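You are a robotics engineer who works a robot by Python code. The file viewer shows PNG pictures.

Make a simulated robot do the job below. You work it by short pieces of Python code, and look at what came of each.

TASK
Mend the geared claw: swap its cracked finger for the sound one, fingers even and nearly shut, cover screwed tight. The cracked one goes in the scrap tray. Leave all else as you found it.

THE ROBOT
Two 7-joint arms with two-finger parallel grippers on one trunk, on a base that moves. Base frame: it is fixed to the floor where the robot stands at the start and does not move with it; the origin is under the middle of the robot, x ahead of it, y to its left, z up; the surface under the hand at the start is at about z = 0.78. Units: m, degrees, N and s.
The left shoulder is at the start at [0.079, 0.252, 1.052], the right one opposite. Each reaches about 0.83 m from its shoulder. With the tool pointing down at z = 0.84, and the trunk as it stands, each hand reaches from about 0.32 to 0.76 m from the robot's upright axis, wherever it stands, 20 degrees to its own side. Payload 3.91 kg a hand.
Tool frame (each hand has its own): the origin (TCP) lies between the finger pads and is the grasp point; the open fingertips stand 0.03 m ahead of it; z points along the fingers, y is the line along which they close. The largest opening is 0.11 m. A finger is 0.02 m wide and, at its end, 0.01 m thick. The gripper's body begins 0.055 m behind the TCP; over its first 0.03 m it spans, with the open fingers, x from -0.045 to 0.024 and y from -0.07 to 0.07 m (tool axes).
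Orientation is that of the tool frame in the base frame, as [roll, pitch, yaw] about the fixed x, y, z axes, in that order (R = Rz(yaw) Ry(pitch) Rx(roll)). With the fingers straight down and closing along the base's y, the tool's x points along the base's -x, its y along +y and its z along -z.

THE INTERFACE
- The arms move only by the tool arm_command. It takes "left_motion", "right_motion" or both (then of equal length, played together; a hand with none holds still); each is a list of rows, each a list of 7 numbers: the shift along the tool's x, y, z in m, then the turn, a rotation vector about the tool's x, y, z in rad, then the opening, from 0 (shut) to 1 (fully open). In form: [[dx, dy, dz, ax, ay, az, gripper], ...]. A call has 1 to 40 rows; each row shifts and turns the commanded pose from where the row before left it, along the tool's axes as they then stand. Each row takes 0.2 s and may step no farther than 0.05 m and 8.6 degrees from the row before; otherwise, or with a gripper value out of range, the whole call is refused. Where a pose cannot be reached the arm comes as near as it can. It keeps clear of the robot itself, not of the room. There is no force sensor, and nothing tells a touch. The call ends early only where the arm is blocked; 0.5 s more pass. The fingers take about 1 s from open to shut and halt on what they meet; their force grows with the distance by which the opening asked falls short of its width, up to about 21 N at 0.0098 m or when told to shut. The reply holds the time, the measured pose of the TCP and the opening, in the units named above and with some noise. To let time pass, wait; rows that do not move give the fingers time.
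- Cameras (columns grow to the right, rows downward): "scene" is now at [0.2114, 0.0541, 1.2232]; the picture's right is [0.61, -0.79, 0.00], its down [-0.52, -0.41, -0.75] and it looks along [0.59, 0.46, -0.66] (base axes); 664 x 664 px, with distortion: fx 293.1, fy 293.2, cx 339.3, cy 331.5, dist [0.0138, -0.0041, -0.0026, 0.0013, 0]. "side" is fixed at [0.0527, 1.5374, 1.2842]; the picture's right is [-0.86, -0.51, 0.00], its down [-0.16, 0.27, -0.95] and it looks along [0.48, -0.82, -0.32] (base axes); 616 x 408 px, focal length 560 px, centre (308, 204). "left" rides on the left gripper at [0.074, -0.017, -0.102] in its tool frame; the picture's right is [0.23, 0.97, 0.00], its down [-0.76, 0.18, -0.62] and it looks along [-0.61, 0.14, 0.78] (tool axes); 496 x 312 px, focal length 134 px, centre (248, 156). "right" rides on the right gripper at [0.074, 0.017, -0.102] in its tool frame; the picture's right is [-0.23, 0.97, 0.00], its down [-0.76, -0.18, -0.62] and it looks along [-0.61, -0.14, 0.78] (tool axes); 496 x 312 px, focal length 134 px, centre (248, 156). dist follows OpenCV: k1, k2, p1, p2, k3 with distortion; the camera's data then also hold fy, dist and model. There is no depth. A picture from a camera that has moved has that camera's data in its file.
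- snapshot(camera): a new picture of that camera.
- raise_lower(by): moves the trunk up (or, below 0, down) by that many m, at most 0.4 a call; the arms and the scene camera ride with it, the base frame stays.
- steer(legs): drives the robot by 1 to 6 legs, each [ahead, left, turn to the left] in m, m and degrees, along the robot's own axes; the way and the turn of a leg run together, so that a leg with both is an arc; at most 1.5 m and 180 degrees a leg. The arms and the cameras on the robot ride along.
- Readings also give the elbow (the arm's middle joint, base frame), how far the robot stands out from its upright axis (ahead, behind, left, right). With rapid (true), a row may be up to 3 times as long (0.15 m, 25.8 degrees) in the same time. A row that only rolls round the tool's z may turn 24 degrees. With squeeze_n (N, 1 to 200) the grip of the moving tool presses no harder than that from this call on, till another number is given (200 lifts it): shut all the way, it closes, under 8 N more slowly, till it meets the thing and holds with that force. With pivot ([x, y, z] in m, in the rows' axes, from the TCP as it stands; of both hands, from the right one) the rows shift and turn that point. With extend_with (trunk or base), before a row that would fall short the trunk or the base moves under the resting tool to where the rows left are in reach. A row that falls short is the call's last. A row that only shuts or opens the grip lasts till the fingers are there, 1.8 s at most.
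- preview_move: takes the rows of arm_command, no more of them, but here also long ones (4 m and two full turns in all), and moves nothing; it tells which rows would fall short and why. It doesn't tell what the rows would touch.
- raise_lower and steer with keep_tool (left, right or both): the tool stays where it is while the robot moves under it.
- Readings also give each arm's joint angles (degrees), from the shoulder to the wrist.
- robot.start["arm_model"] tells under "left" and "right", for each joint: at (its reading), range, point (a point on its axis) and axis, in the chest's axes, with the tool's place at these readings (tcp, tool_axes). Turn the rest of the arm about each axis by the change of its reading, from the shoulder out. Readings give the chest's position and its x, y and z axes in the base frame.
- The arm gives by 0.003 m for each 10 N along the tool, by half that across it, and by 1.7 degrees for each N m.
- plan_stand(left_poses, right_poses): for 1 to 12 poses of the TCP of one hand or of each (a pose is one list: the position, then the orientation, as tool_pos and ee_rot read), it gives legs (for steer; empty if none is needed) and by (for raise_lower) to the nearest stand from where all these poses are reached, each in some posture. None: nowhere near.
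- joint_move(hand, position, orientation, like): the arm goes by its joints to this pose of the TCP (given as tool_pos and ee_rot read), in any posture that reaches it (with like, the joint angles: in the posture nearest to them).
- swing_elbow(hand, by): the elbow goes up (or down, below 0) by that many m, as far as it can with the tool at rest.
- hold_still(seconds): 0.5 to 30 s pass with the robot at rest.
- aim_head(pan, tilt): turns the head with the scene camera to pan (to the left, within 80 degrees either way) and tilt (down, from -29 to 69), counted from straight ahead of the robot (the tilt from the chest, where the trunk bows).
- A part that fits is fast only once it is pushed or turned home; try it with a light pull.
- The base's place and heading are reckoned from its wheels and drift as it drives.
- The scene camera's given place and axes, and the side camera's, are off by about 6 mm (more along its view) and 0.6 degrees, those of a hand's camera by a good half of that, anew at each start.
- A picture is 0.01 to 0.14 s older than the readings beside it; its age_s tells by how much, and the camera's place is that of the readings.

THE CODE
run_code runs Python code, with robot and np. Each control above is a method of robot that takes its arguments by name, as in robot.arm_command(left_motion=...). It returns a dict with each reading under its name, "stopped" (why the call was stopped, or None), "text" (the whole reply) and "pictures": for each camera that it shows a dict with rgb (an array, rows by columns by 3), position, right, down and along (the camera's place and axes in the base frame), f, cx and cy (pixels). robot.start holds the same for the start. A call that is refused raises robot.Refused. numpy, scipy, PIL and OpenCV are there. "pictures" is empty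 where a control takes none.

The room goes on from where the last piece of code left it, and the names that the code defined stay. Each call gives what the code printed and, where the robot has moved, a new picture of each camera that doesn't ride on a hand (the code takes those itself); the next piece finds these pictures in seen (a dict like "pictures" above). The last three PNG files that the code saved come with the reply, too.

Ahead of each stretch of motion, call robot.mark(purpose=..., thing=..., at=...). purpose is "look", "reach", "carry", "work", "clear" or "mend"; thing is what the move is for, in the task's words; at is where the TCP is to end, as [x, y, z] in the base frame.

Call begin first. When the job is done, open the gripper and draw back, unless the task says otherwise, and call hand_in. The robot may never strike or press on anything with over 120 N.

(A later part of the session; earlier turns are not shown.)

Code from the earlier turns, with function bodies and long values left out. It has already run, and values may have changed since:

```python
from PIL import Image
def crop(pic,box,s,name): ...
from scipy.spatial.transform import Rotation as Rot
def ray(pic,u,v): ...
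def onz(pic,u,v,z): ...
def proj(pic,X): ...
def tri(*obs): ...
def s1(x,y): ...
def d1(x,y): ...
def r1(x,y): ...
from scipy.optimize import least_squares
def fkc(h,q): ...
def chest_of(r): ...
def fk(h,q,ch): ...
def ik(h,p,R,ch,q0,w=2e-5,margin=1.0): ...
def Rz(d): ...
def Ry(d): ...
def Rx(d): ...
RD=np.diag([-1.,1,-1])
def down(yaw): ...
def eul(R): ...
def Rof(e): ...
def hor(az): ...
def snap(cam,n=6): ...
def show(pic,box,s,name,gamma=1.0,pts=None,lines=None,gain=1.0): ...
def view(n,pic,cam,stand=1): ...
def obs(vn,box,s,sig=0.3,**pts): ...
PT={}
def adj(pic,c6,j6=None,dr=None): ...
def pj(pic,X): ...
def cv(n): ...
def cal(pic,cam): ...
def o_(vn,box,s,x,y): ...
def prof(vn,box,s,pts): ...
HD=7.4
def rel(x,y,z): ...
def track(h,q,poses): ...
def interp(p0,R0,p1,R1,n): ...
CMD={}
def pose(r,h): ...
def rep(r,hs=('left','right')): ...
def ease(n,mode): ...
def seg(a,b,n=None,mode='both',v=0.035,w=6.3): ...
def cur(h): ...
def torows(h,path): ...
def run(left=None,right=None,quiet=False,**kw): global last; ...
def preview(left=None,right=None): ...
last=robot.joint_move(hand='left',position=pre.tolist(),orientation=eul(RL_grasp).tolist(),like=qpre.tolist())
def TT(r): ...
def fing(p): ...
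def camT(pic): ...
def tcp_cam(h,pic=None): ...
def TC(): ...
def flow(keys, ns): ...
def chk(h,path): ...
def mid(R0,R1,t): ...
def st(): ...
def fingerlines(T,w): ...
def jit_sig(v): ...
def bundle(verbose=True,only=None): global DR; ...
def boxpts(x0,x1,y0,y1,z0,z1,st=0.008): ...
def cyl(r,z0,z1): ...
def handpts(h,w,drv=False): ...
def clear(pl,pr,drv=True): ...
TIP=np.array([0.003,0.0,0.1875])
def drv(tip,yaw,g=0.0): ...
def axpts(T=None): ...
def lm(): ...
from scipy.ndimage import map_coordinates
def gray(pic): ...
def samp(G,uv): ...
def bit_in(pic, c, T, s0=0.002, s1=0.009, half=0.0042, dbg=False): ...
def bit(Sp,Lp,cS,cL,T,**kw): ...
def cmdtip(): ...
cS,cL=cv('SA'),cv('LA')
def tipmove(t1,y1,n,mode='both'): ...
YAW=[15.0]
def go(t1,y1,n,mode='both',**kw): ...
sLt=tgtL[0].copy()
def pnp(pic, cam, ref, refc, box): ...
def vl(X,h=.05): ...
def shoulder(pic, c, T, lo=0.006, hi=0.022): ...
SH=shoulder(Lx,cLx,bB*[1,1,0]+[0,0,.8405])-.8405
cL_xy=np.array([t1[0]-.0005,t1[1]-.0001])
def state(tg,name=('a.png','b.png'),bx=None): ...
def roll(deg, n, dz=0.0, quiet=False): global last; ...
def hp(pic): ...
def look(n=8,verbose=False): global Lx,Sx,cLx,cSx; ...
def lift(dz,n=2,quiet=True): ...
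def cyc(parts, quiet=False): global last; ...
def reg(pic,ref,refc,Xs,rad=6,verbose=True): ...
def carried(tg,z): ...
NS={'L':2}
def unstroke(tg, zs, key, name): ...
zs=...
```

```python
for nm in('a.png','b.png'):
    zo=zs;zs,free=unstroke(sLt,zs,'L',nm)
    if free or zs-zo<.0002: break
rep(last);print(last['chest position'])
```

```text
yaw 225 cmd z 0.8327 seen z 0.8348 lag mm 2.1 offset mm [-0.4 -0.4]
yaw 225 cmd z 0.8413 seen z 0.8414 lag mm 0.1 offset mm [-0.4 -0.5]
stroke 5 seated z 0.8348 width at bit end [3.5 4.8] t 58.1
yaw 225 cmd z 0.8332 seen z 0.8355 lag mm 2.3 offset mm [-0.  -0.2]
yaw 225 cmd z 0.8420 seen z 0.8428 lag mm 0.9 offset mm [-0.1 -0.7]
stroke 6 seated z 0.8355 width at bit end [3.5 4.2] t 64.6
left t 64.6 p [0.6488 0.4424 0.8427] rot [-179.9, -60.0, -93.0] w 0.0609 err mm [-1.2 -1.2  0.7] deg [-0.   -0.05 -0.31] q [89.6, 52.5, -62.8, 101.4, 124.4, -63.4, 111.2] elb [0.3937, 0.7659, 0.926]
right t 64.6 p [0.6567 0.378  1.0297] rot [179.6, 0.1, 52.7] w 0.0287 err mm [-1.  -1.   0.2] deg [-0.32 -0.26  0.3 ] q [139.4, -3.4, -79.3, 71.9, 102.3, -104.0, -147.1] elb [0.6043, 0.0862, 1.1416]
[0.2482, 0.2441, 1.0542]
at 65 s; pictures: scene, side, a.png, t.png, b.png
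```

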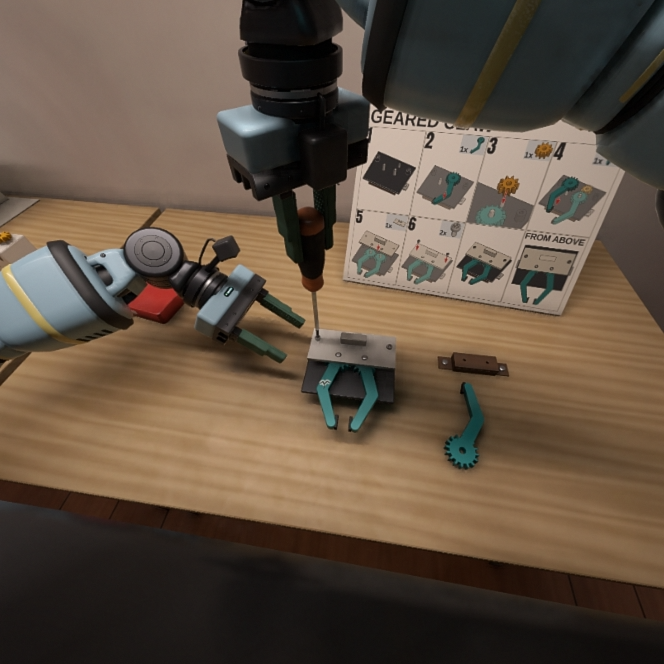

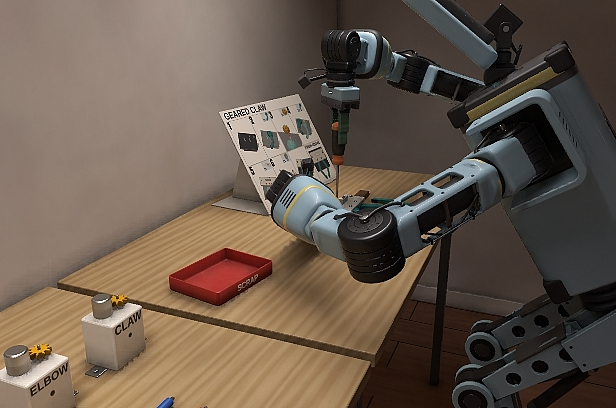

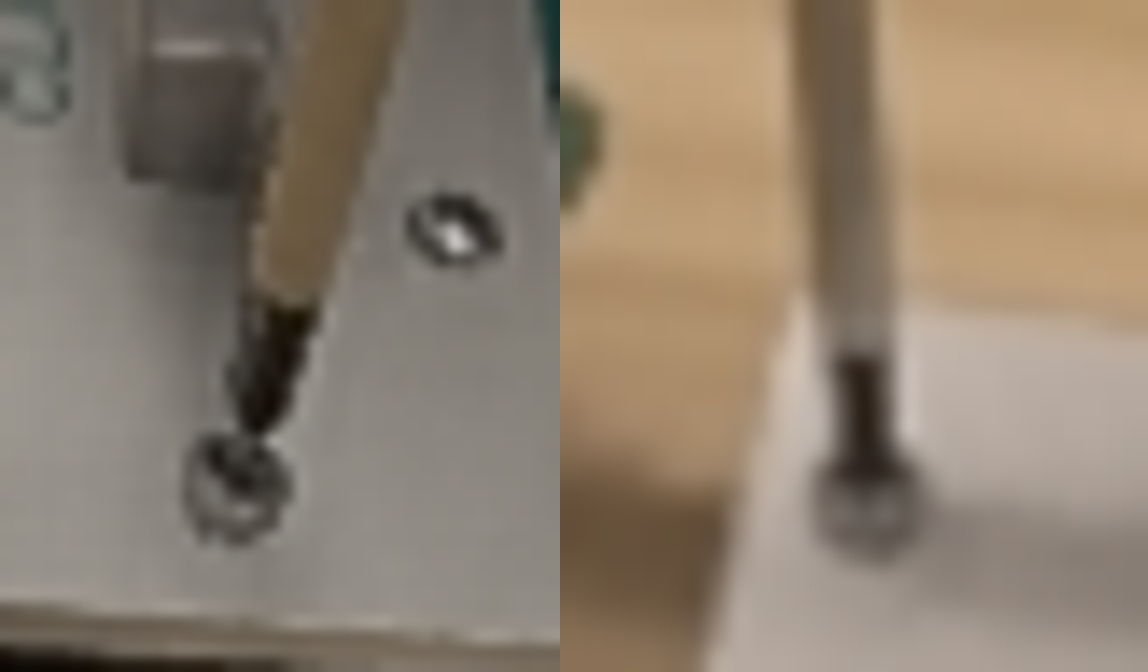

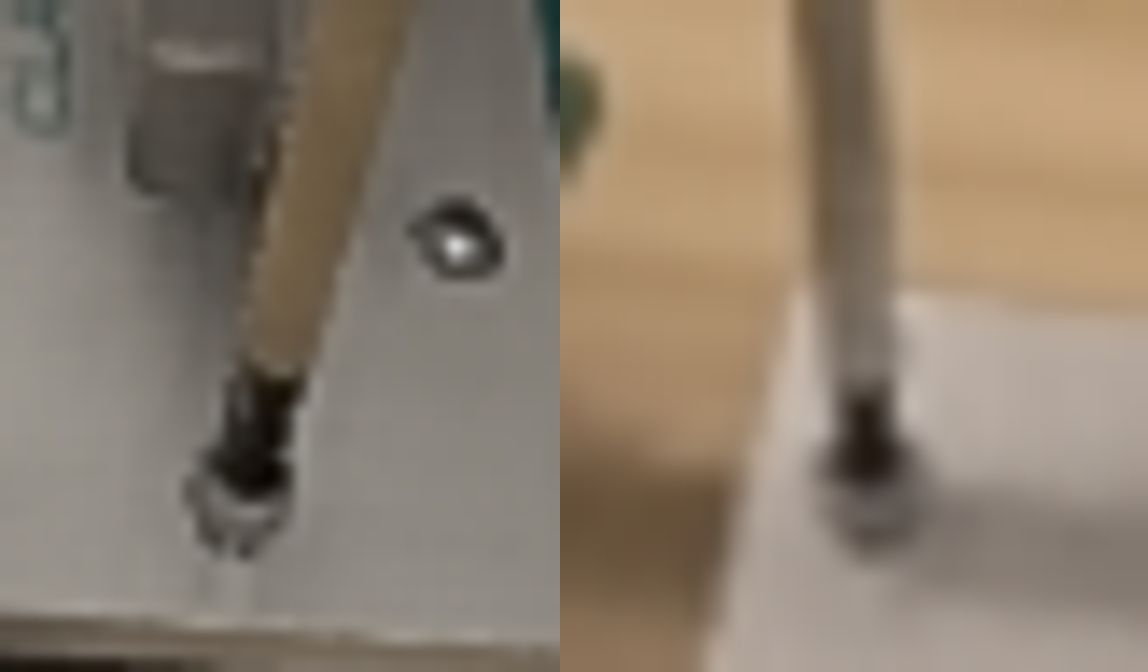

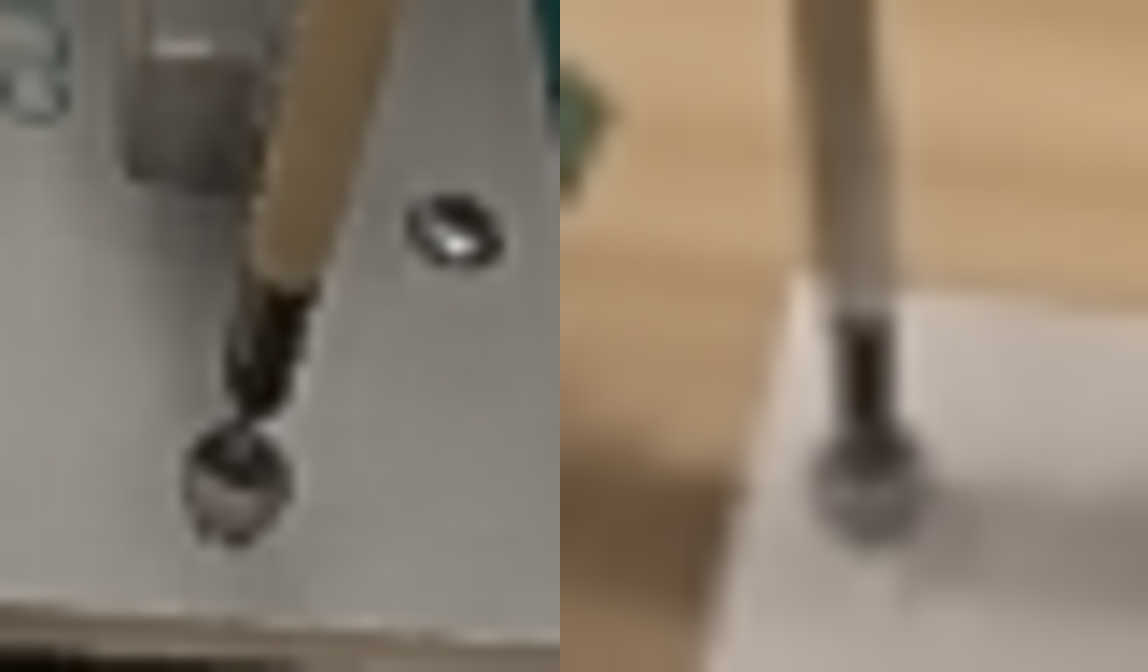

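```python
for nm in('a.png','b.png'):
    zo=zs;zs,free=unstroke(sLt,zs,'L',nm)
    if free or zs-zo<.0003: break
```

```text
yaw 225 cmd z 0.8339 seen z 0.8360 lag mm 2.1 offset mm [-0.3 -0.3]
yaw 225 cmd z 0.8425 seen z 0.8434 lag mm 0.9 offset mm [-1.4 -1.1]
stroke 7 seated z 0.8360 width at bit end [3.8 4.2] t 71.4
yaw 225 cmd z 0.8344 seen z 0.8359 lag mm 1.5 offset mm [-0.4  0.2]
yaw 225 cmd z 0.8424 seen z 0.8434 lag mm 1.0 offset mm [-1.5 -1.2]
stroke 8 seated z 0.8359 width at bit end [4.  4.2] t 77.8
at 78 s; pictures: scene, side, a.png, t.png, b.png
```

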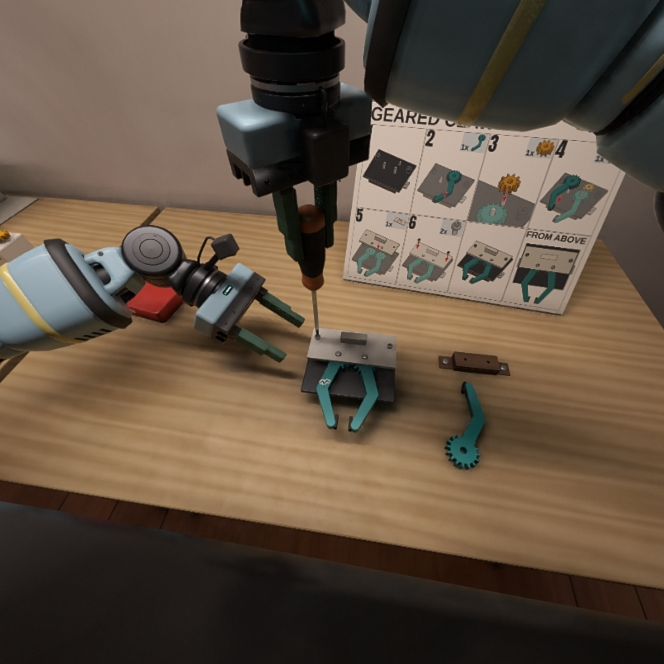

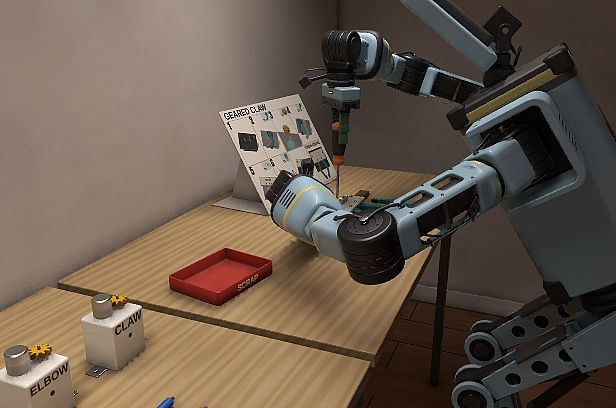

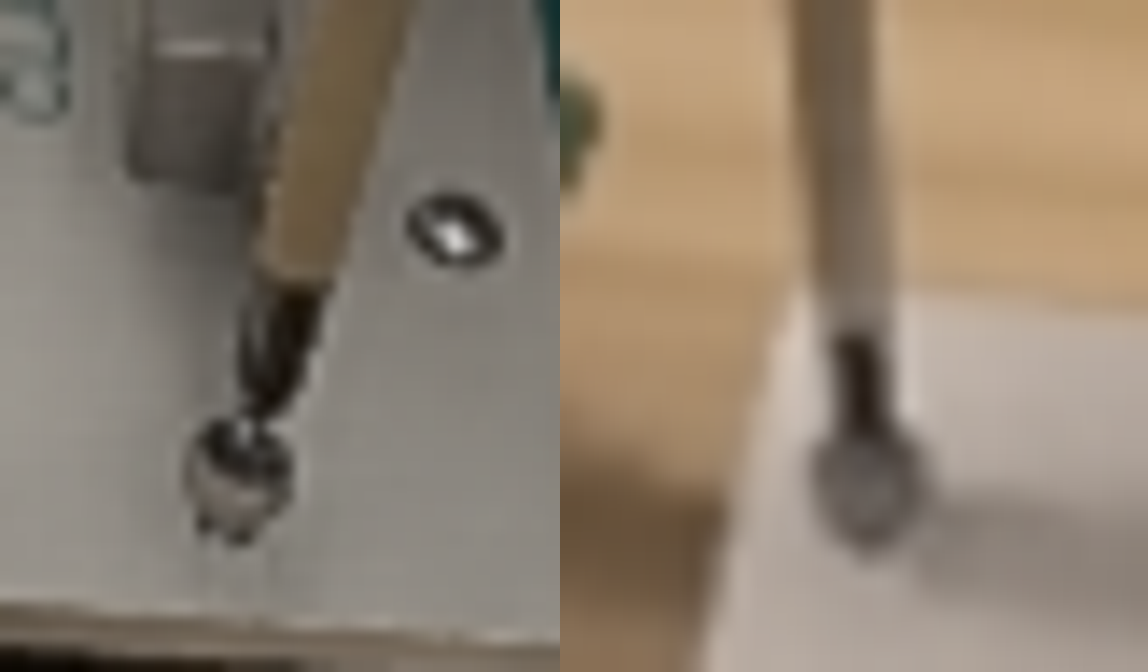

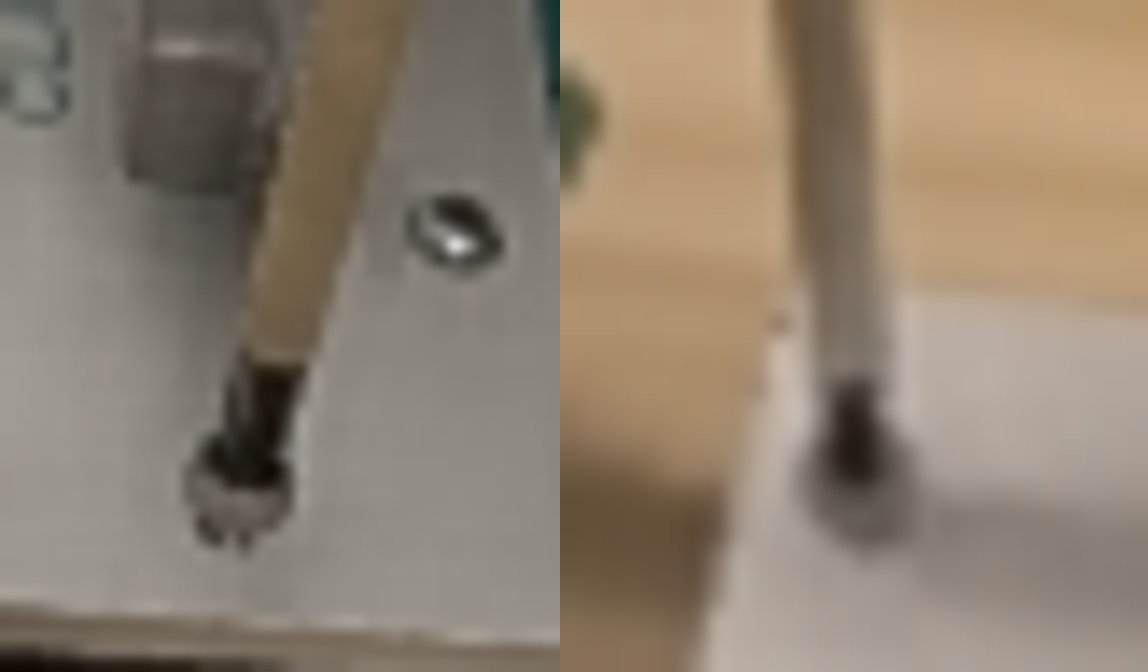

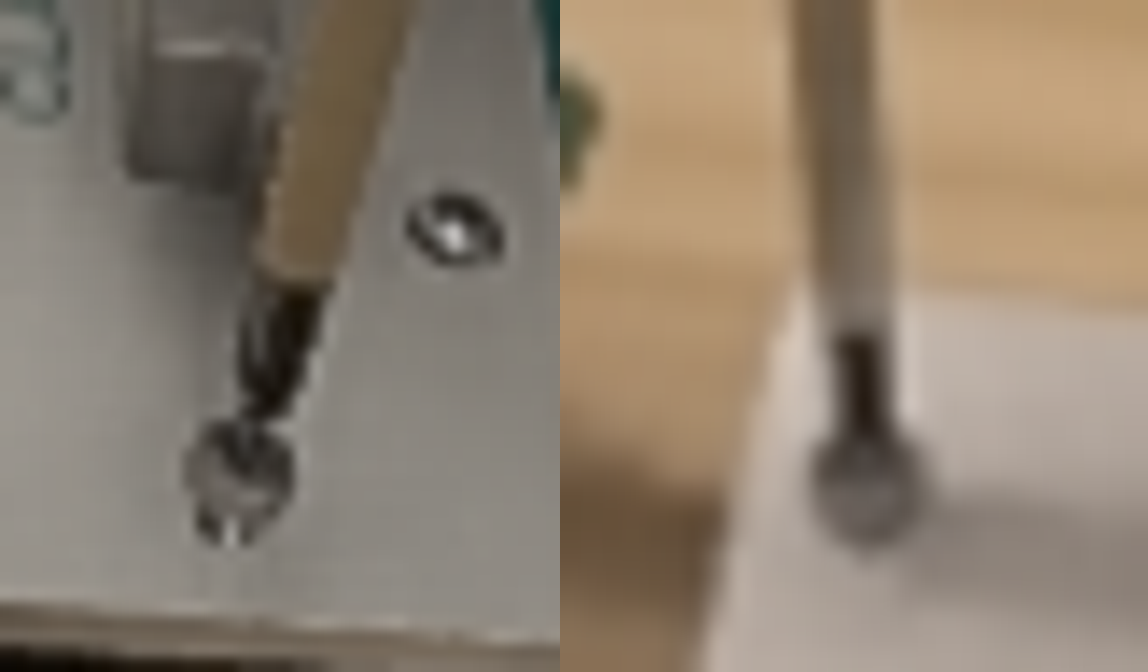

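```python
look(12,True)
sRt=tri(o_('LA',(150,0),6,540,263),o_('SA',(304,316),14,1187,463))[0];print(sRt,PT['sR'],np.linalg.norm(sRt-sLt))
def duo(tg,name,lines=True,sl=18,ss=21,gam=.8):
    u,v=pj(cLx,tg)[0];i1=show(Lx,(u-16,v-26,u+18,v+11),sl,None,gam,lines=[pj(cLx,vl(tg))] if lines else None,pts=pj(cLx,tg) if lines else None)
    u,v=pj(cSx,tg)[0];i2=show(Sx,(u-14,v-23,u+14,v+9),ss,None,gam,lines=[pj(cSx,vl(tg))] if lines else None,pts=pj(cSx,tg) if lines else None)
    im=Image.new('RGB',(i1.width+i2.width,max(i1.height,i2.height)));im.paste(i1,(0,0));im.paste(i2,(i1.width,0));im.save(name)
duo(sRt,'a.png')
print('tab',tri(o_('LA',(228,62),18,342,212),o_('SA',(304,316),14,522,352)),tri(o_('LA',(228,62),18,312,375),o_('SA',(304,316),14,517,413)),tri(o_('LA',(228,62),18,180,198),o_('SA',(304,316),14,533,268)))
```

```text
reg mm [  3.3   0.2 -12.3] given [  3.1   0.4 -12.7] deg [ 0.04  0.02 -0.04] cc [0.96 0.84 0.98 0.97 0.89 0.97 0.95 0.99 0.99 0.96 0.99 0.99] res 0.45
reg mm [-0.1  0.1  0.4] given [1.  0.5 0. ] deg [ 0.   -0.04  0.08] cc [0.96 0.99 0.99 0.98 0.99 0.98 0.98 0.98 0.99 0.99 0.99 0.98] res 0.09
[0.674  0.2717 0.8336] [0.6741 0.2717 0.8336] 0.1113571923907484
tab (array([0.6606, 0.3449, 0.8454]), [0.0002, 0.0002]) (array([0.6605, 0.3454, 0.8335]), [0.0, 0.0]) (array([0.6715, 0.3469, 0.8456]), [0.0003, 0.0003])
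at 78 s; pictures: a.png
```

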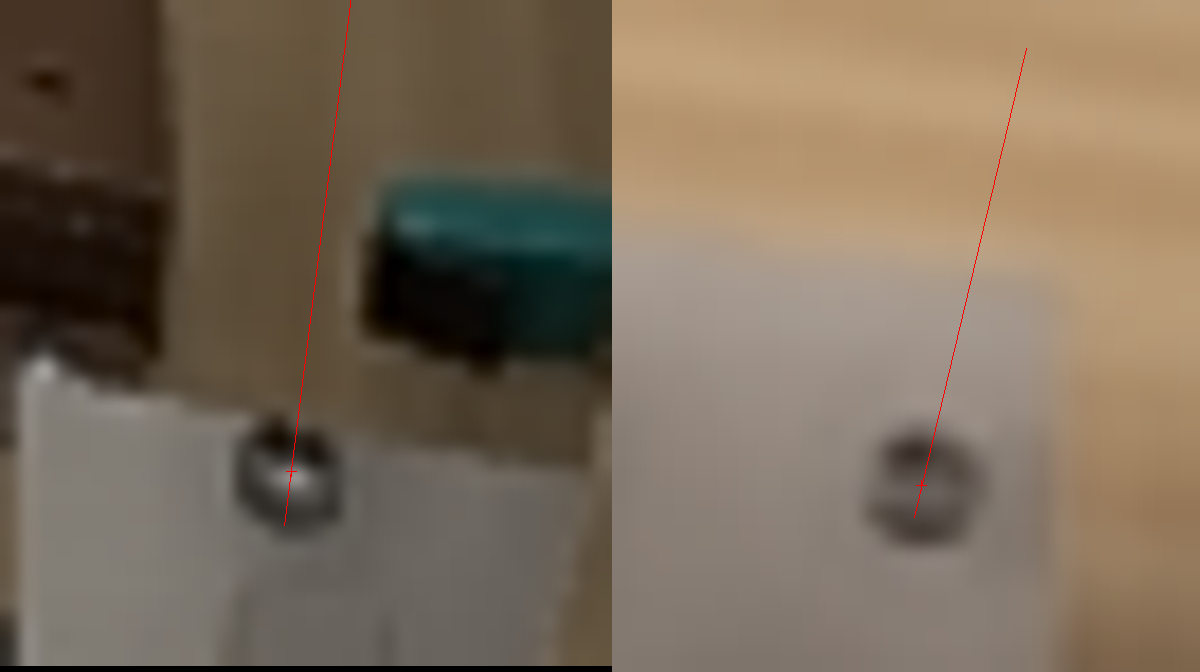

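```python
cR_xy=sRt[:2]+(cL_xy-sLt[:2])+[.0002,0]
def hop(t1,y1,ztop,n=14):
    t0=cmdtip();y0=YAW[0];out=[]
    for i in range(1,n+1):
        u=i/n;s=np.clip((u-.12)/.72,0,1);s=s*s*(3-2*s)
        up=np.clip(u/.28,0,1);dn=np.clip((u-.68)/.32,0,1);up=np.sin(up*np.pi/2);dn=dn*dn*(3-2*dn)
        z=t0[2]+(ztop-t0[2])*up+(t1[2]-ztop)*dn
        out.append(drv(np.r_[t0[:2]+(t1[:2]-t0[:2])*s,z],y0+(y1-y0)*u))
    return out
t1=np.r_[cR_xy,.8405];path=hop(t1,-75,.859,15);chk('right',path)
print([(round(float((p+R@TIP)[1]),3),round(float((p+R@TIP)[2]),3)) for p,R,g in path])
preview(right=path+[drv(np.r_[cR_xy,.831],y) for y in(-75,0,75,150,225,235)])
robot.mark(purpose='reach',thing='right cover screw',at=path[-1][0].tolist())
run(right=path,rapid=True);YAW[0]=-75
look(10);b=bit(Sx,Lx,cSx,cLx,cmdtip(),s0=.004);print('to screw',b-sRt,'shoulder',shoulder(Lx,cLx,np.r_[b[:2],.8405])-.8405,shoulder(Sx,cSx,np.r_[b[:2],.8405])-.8405);duo(sRt,'a.png')
```

```text
right 15 max step 0.0157 20.0
[(0.381, 0.848), (0.381, 0.854), (0.378, 0.857), (0.37, 0.859), (0.358, 0.859), (0.344, 0.859), (0.329, 0.859), (0.314, 0.859), (0.3, 0.859), (0.287, 0.859), (0.278, 0.858), (0.272, 0.853), (0.271, 0.847), (0.271, 0.843), (0.271, 0.841)]
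every row is in reach
right t 81.3 p [0.6751 0.2679 1.0277] rot [179.6, 0.2, 112.3] w 0.0287 err mm [-0.9 -0.4 -0.3] deg [-0.03 -0.45 -0.1 ] q [155.4, 15.6, -101.5, 90.1, 120.3, -88.2, 145.8] elb [0.5853, -0.0268, 1.21]
bit [0.6748 0.2717 0.8405] end z: scene 0.8413 left 0.8401 width 0.0041 0.0032
to screw [0.0008 0.     0.0065] shoulder 0.01473788450069169 0.011809844085840404
at 81 s; pictures: scene, side, a.png
```

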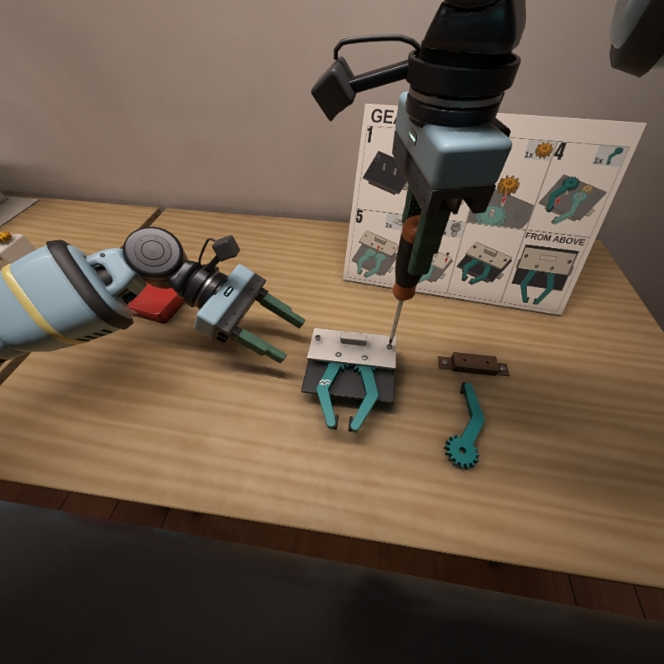

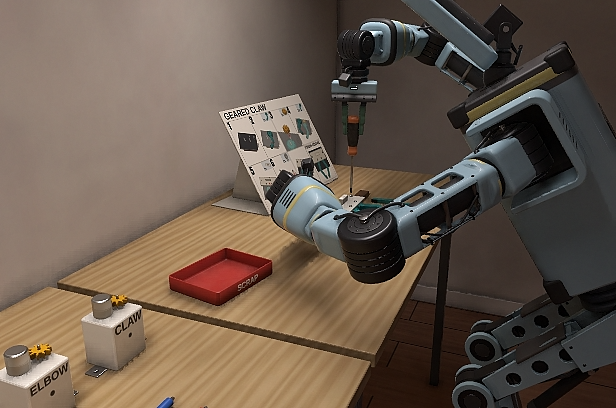

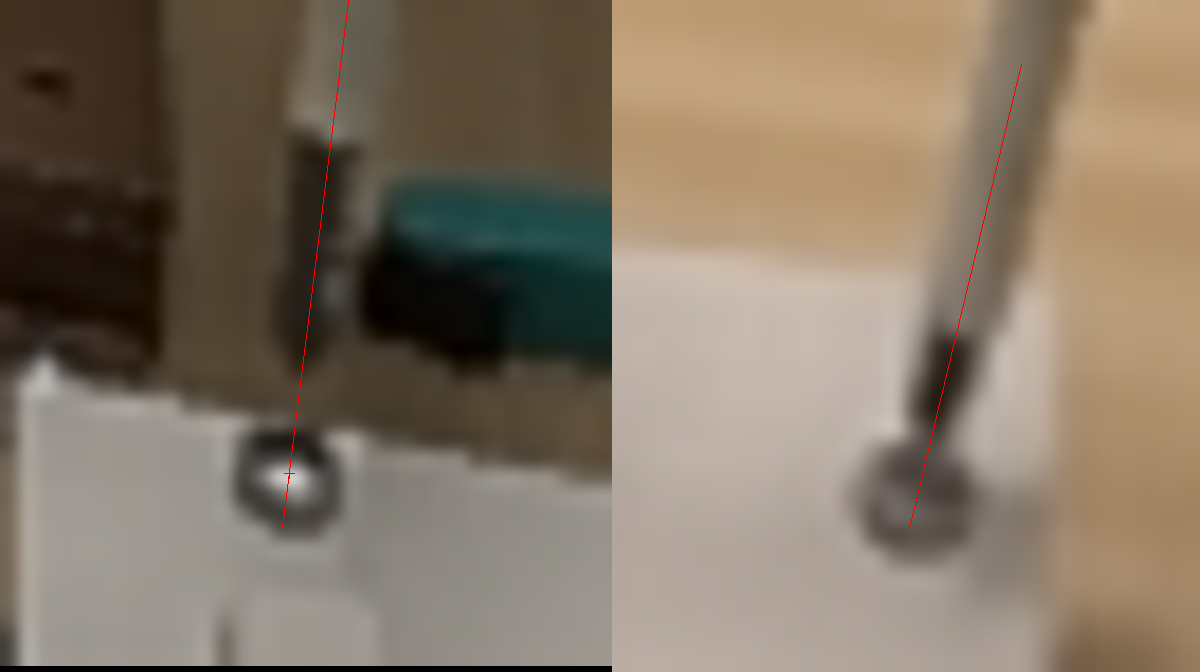

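```python
SHL=SH;SH=SHR=shoulder(Lx,cLx,np.r_[b[:2],.8405])-.8405
cR_xy=cR_xy+[-.0003,0]
robot.mark(purpose='work',thing='right cover screw: unscrew',at=drv(np.r_[cR_xy,.8305],-75)[0].tolist())
go(np.r_[cR_xy,.8305],-75,3,'out');state(sRt,('a.png',))
cyc([(90,0,6),(210,0,10)]);zR=state(sRt,('b.png',));NS['R']=1
```

```text
right t 82.1 p [0.6742 0.267  1.0197] rot [179.6, 0.2, 112.6] w 0.0287 err mm [-1.5 -1.3  1.7] deg [-0.03 -0.45  0.2 ] q [154.8, 15.7, -101.8, 90.8, 119.6, -87.4, 146.0] elb [0.5867, -0.0284, 1.2088]
yaw -75 cmd z 0.8305 seen z 0.8334 lag mm 2.9 offset mm [ 0.8 -0.2]
right t 85.7 p [0.6715 0.2683 1.0196] rot [179.5, -0.1, 52.5] w 0.0287 err mm [-1.2 -0.4  1.6] deg [-0.23 -0.46  0.1 ] q [138.5, 16.0, -81.1, 91.3, 104.9, -102.6, -147.1] elb [0.6179, -0.0254, 1.1362]
yaw 225 cmd z 0.8305 seen z 0.8324 lag mm 1.9 offset mm [-4.8 -0. ]
at 86 s; pictures: scene, side, a.png, b.png
```

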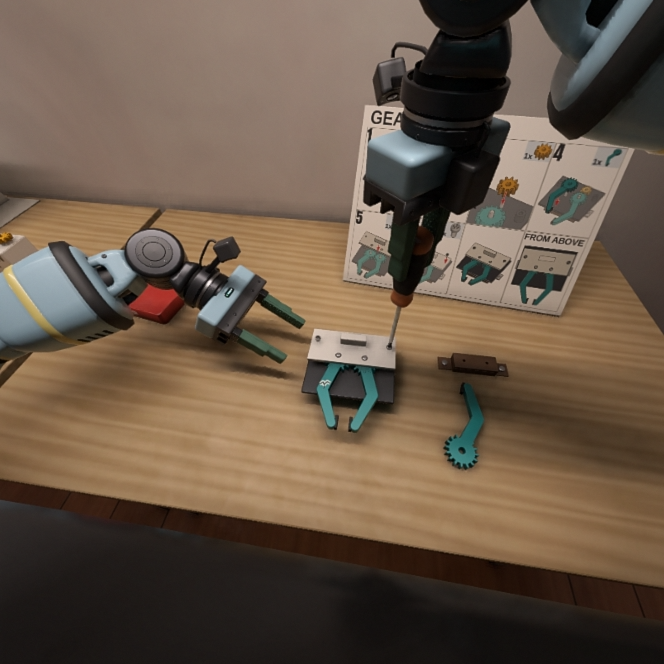

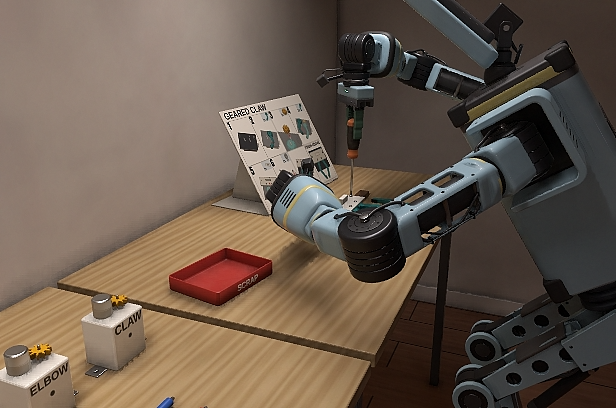

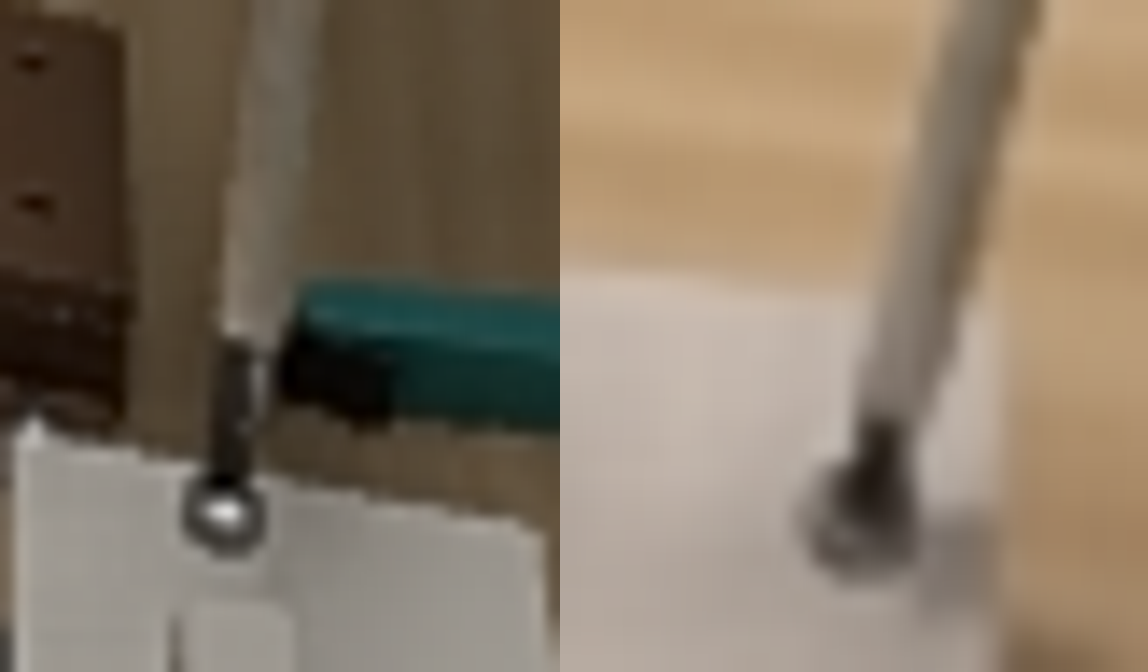

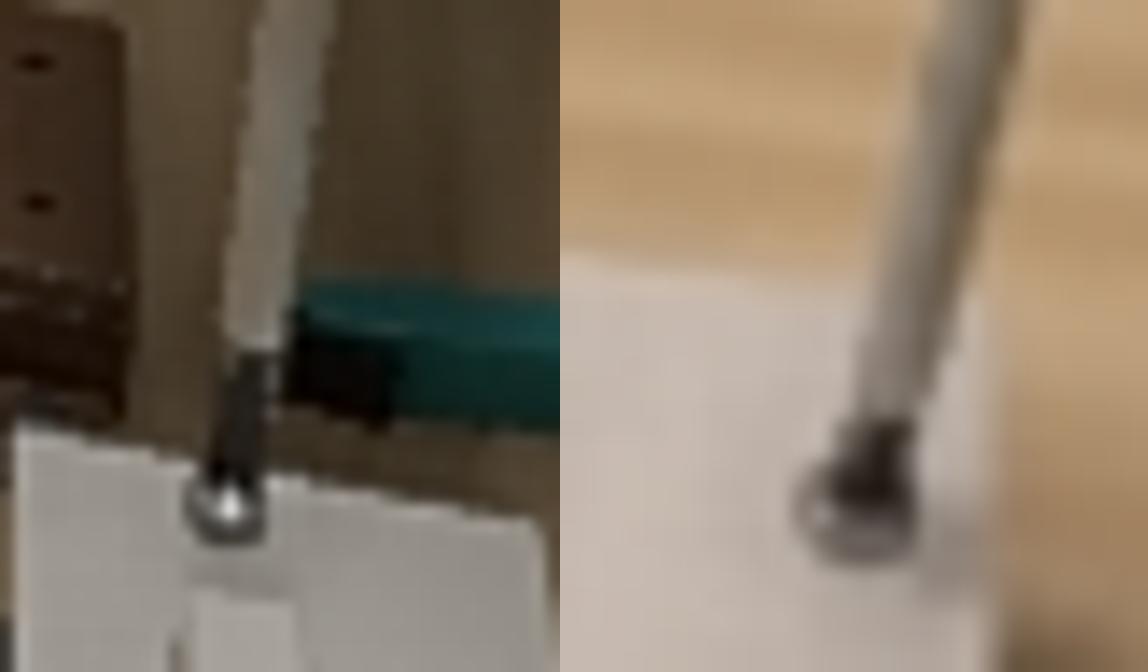

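```python
def ustroke(tg,zs,key,name):
    z0=cmdtip()[2];up=zs+.006-z0
    cyc([(0,up,2),(-278,0,12),(0,(zs-.0016)-(z0+up),2),(30,0,2),(248,0,11)],quiet=True)
    NS[key]+=1;z=state(tg,(name,));print('stroke',NS[key],'seated z %.4f rise %.2f'%(z,(z-zs)*1e3));return z
for i in range(3):
    zo=zR;zR=ustroke(sRt,zR,'R','a.png')
    if not .0002<zR-zo<.0011: break
```

```text
yaw 225 cmd z 0.8308 seen z 0.8331 lag mm 2.2 offset mm [-4.7 -0.2]
stroke 2 seated z 0.8331 rise 0.65
yaw 225 cmd z 0.8315 seen z 0.8336 lag mm 2.1 offset mm [-4.7 -0.1]
stroke 3 seated z 0.8336 rise 0.54
yaw 225 cmd z 0.8320 seen z 0.8345 lag mm 2.5 offset mm [-4.8 -0.1]
stroke 4 seated z 0.8345 rise 0.90
at 105 s; pictures: scene, side, a.png
```

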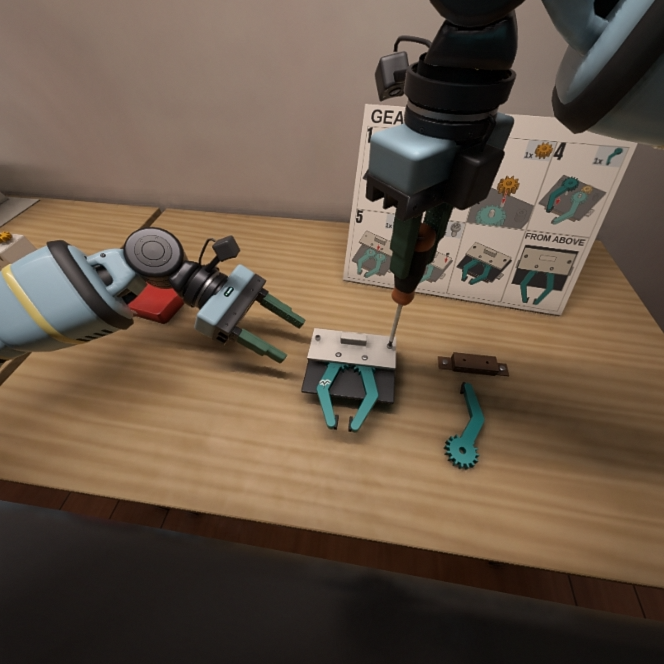

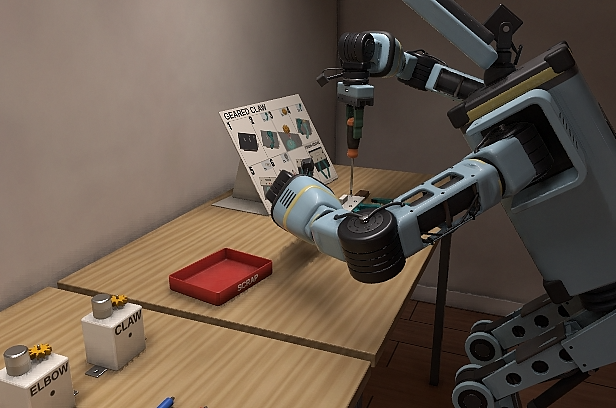

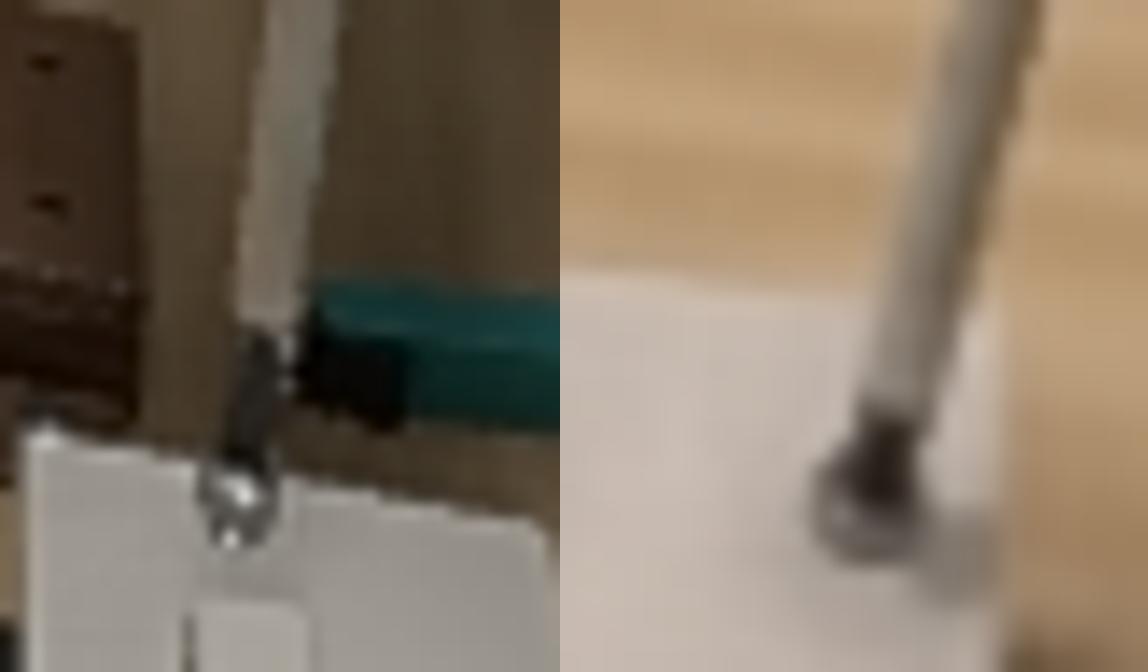

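```python
for i in range(3):
    zo=zR;zR=ustroke(sRt,zR,'R','a.png')
    if not .0001<zR-zo<.0012: break
```

```text
yaw 225 cmd z 0.8329 seen z 0.8347 lag mm 1.8 offset mm [-4.8 -0.2]
stroke 5 seated z 0.8347 rise 0.17
yaw 225 cmd z 0.8331 seen z 0.8356 lag mm 2.5 offset mm [-4.7 -0.1]
stroke 6 seated z 0.8356 rise 0.91
yaw 225 cmd z 0.8340 seen z 0.8360 lag mm 2.0 offset mm [-4.7  0.2]
stroke 7 seated z 0.8360 rise 0.37
at 123 s; pictures: scene, side, a.png
```

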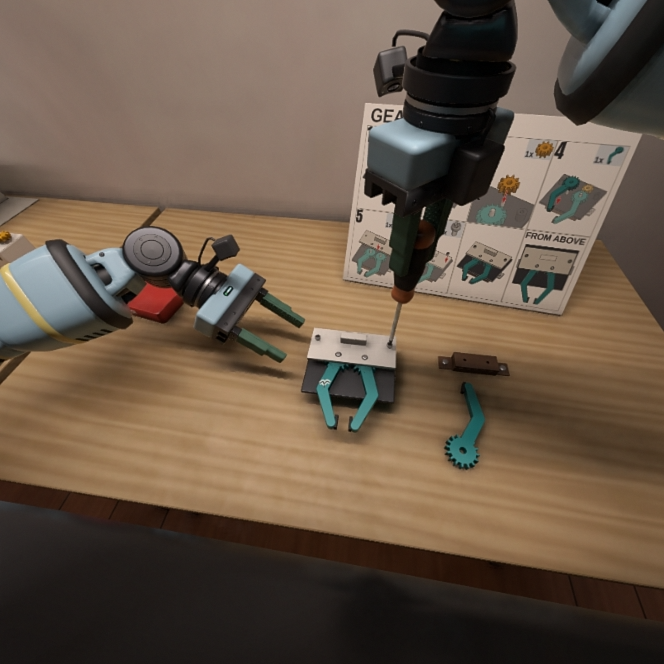

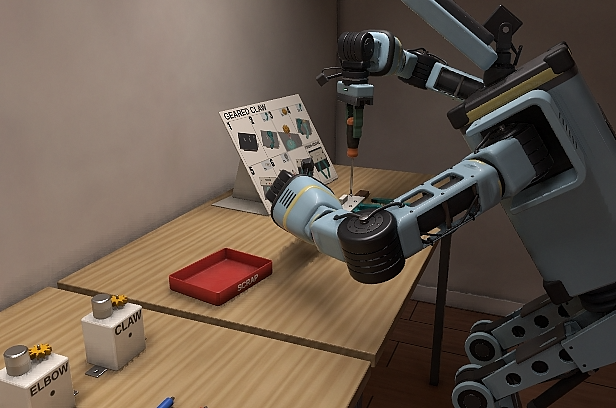

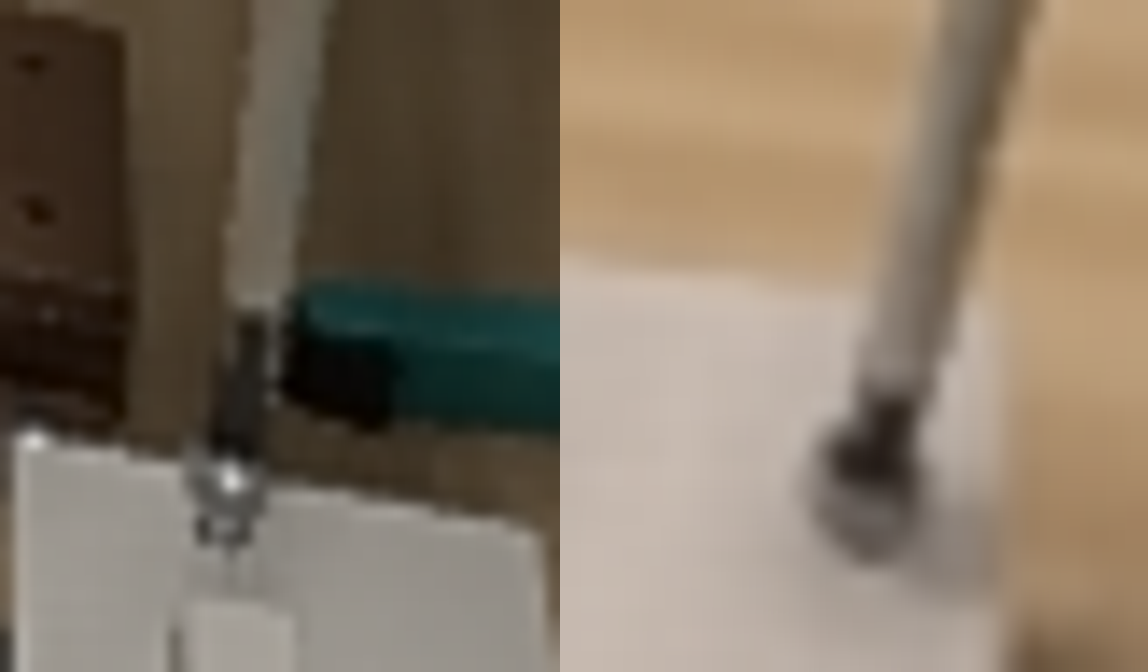

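```python
z0=cmdtip()[2];up=zR+.006-z0
cyc([(0,up,2),(-188,0,8),(0,(zR-.0014)-(z0+up),2),(30,0,2),(158,0,7)],quiet=True);zR2=state(sRt,('a.png',));print('rise',zR2-zR)
CH=chest_of(last)
C0=(sLt+sRt)/2;hd=np.degrees(np.arctan2(*(sLt-sRt)[[1,0]]))-90;print(C0,hd)
ex,ey,ez=Rz(hd).T
def cf(X): return Rz(hd).T@(np.array(X)-np.r_[C0[:2],0])
def fc(a,b,z): return np.r_[C0[:2],0]+Rz(hd)@np.array([a,b,z])
for k in('pL','pR','cFL','cBL','cFR','cBR','bFL','bFR','hub','h1','h2'): print(k,cf(PT[k]))
print('tab',[cf(onz(cS,304+x/14,316+y/14,.8455)) for x,y in[(522,352),(533,268),(872,378),(878,292)]],[cf(onz(cL,228+x/18,62+y/18,.8455)) for x,y in[(342,212),(180,198)]],[cf(onz(cL,150+x/6,y/6,.8455)) for x,y in[(523,300),(572,305)]])
```

```text
yaw 225 cmd z 0.8346 seen z 0.8359 lag mm 1.3 offset mm [-4.7  0.1]
rise -9.179227343414365e-05
[0.6665 0.3269 0.8335] 7.81458496544019
pL [-0.0239  0.0198  0.832 ]
pR [-0.0239 -0.0197  0.8322]
cFL [-0.0357  0.0651  0.8316]
cBL [0.022  0.0657 0.8314]
cFR [-0.0348 -0.0656  0.8315]
cBR [ 0.0219 -0.0661  0.8316]
bFL [-0.0806  0.0663  0.811 ]
bFR [-0.0804 -0.0668  0.811 ]
hub [-0.1272 -0.1624  0.7924]
h1 [ 0.0165 -0.1809  0.7974]
h2 [ 0.0163 -0.2166  0.7974]
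tab [array([-0.0035,  0.0187,  0.8455]), array([0.0082, 0.019 , 0.8455]), array([-0.0018, -0.0198,  0.8455]), array([ 0.0101, -0.0195,  0.8455])] [array([-0.0032,  0.0186,  0.8455]), array([0.0076, 0.0193, 0.8455])] [array([ 0.007 , -0.0212,  0.8455]), array([-0.0037, -0.0223,  0.8455])]
at 128 s; pictures: scene, side, a.png
```

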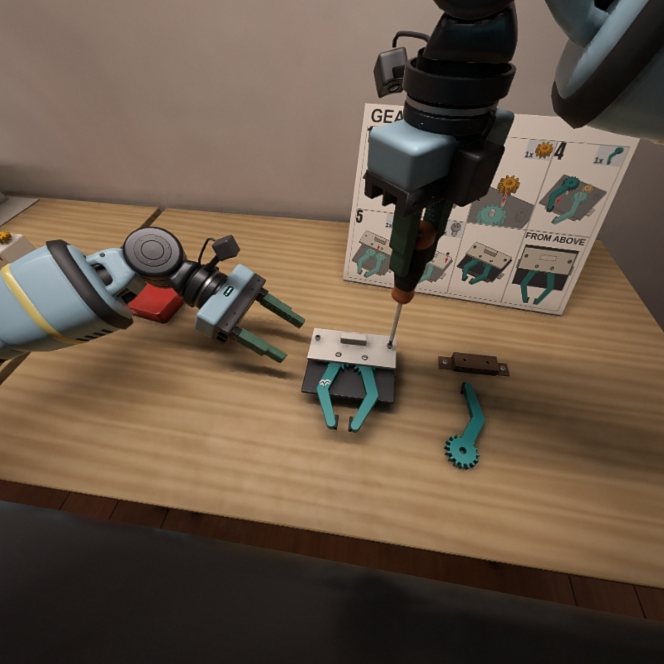

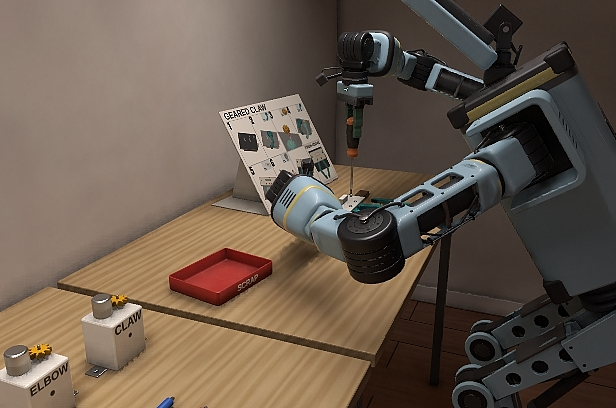

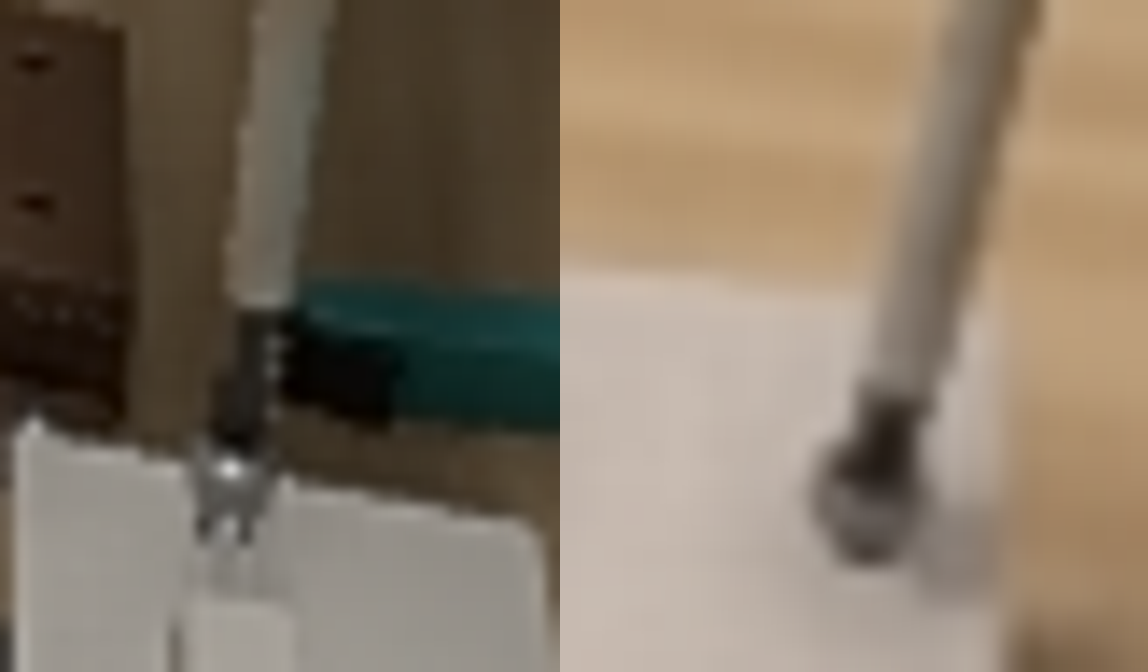

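```python
t0=cmdtip();tpark=fc(0.02,-0.34,.875)
pr=flow([(t0,CMD['right'][1],0),(t0+[0,0,.012],CMD['right'][1],0),(t0+[0,0,.034]-.02*ey,CMD['right'][1],0),(tpark,CMD['right'][1],0)],[2,2,9])
pr=[(p-R@TIP,R,g) for p,R,g in pr]
Rcov=down(hd-90);pcov=fc(.002,0,.8637);pre=pcov+[0,0,.03]
def lefttilt(p0,p1,zt,tilt0,tilt1,az,r0,r1,g0,g1,n,delay=0.0):
    out=[]
    for i in range(1,n+1):
        u=i/n;sm=lambda a,b:(lambda s:s*s*(3-2*s))(np.clip((u-a)/(b-a),0,1))
        e=0.5*u+0.5*sm(0,1)
        xy=p0[:2]+(p1[:2]-p0[:2])*sm(delay,1);z=p0[2]+(zt-p0[2])*sm(-0.0,.5)+(p1[2]-zt)*sm(.55,1)
        out.append((np.r_[xy,z],Rz(az)@Ry(tilt0+(tilt1-tilt0)*sm(0,.85))@Rz(r0+(r1-r0)*e)@RD,g0+(g1-g0)*u))
    return out
pl=lefttilt(CMD['left'][0],pre,.915,60,0,HD+80,0,(hd-90)-(HD+80),.55,.34,16,delay=.25)
chk('left',pl);chk('right',pr);clear(pl,pr)
print('lowest left point',[round(float((p+handpts('left',g*.11)@R.T)[:,2].min()),3) for p,R,g in pl])
preview(left=pl+[(pcov,Rcov,.3)],right=pr+[pr[-1]]*4)
```

```text
left 16 max step 0.0149 14.7
right 13 max step 0.0406 0.0
clearance mm [137, 135, 138, 148, 159, 183, 198, 209, 220, 228, 238, 238, 226, 216, 210, 208]
lowest left point [0.817, 0.821, 0.827, 0.837, 0.847, 0.858, 0.868, 0.874, 0.877, 0.878, 0.877, 0.875, 0.872, 0.868, 0.865, 0.864]
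right hand would fall short: row 11, 12, 13, 14, 15, 16, 17 (row 11: joint 6, 7 at its end (1 is at the shoulder); short by 0.007 m and 0.0 degrees; another posture of the arm reaches the last pose; with extend_with the robot looks for a place from which the rows are in reach)
at 128 s; pictures: scene, side
```

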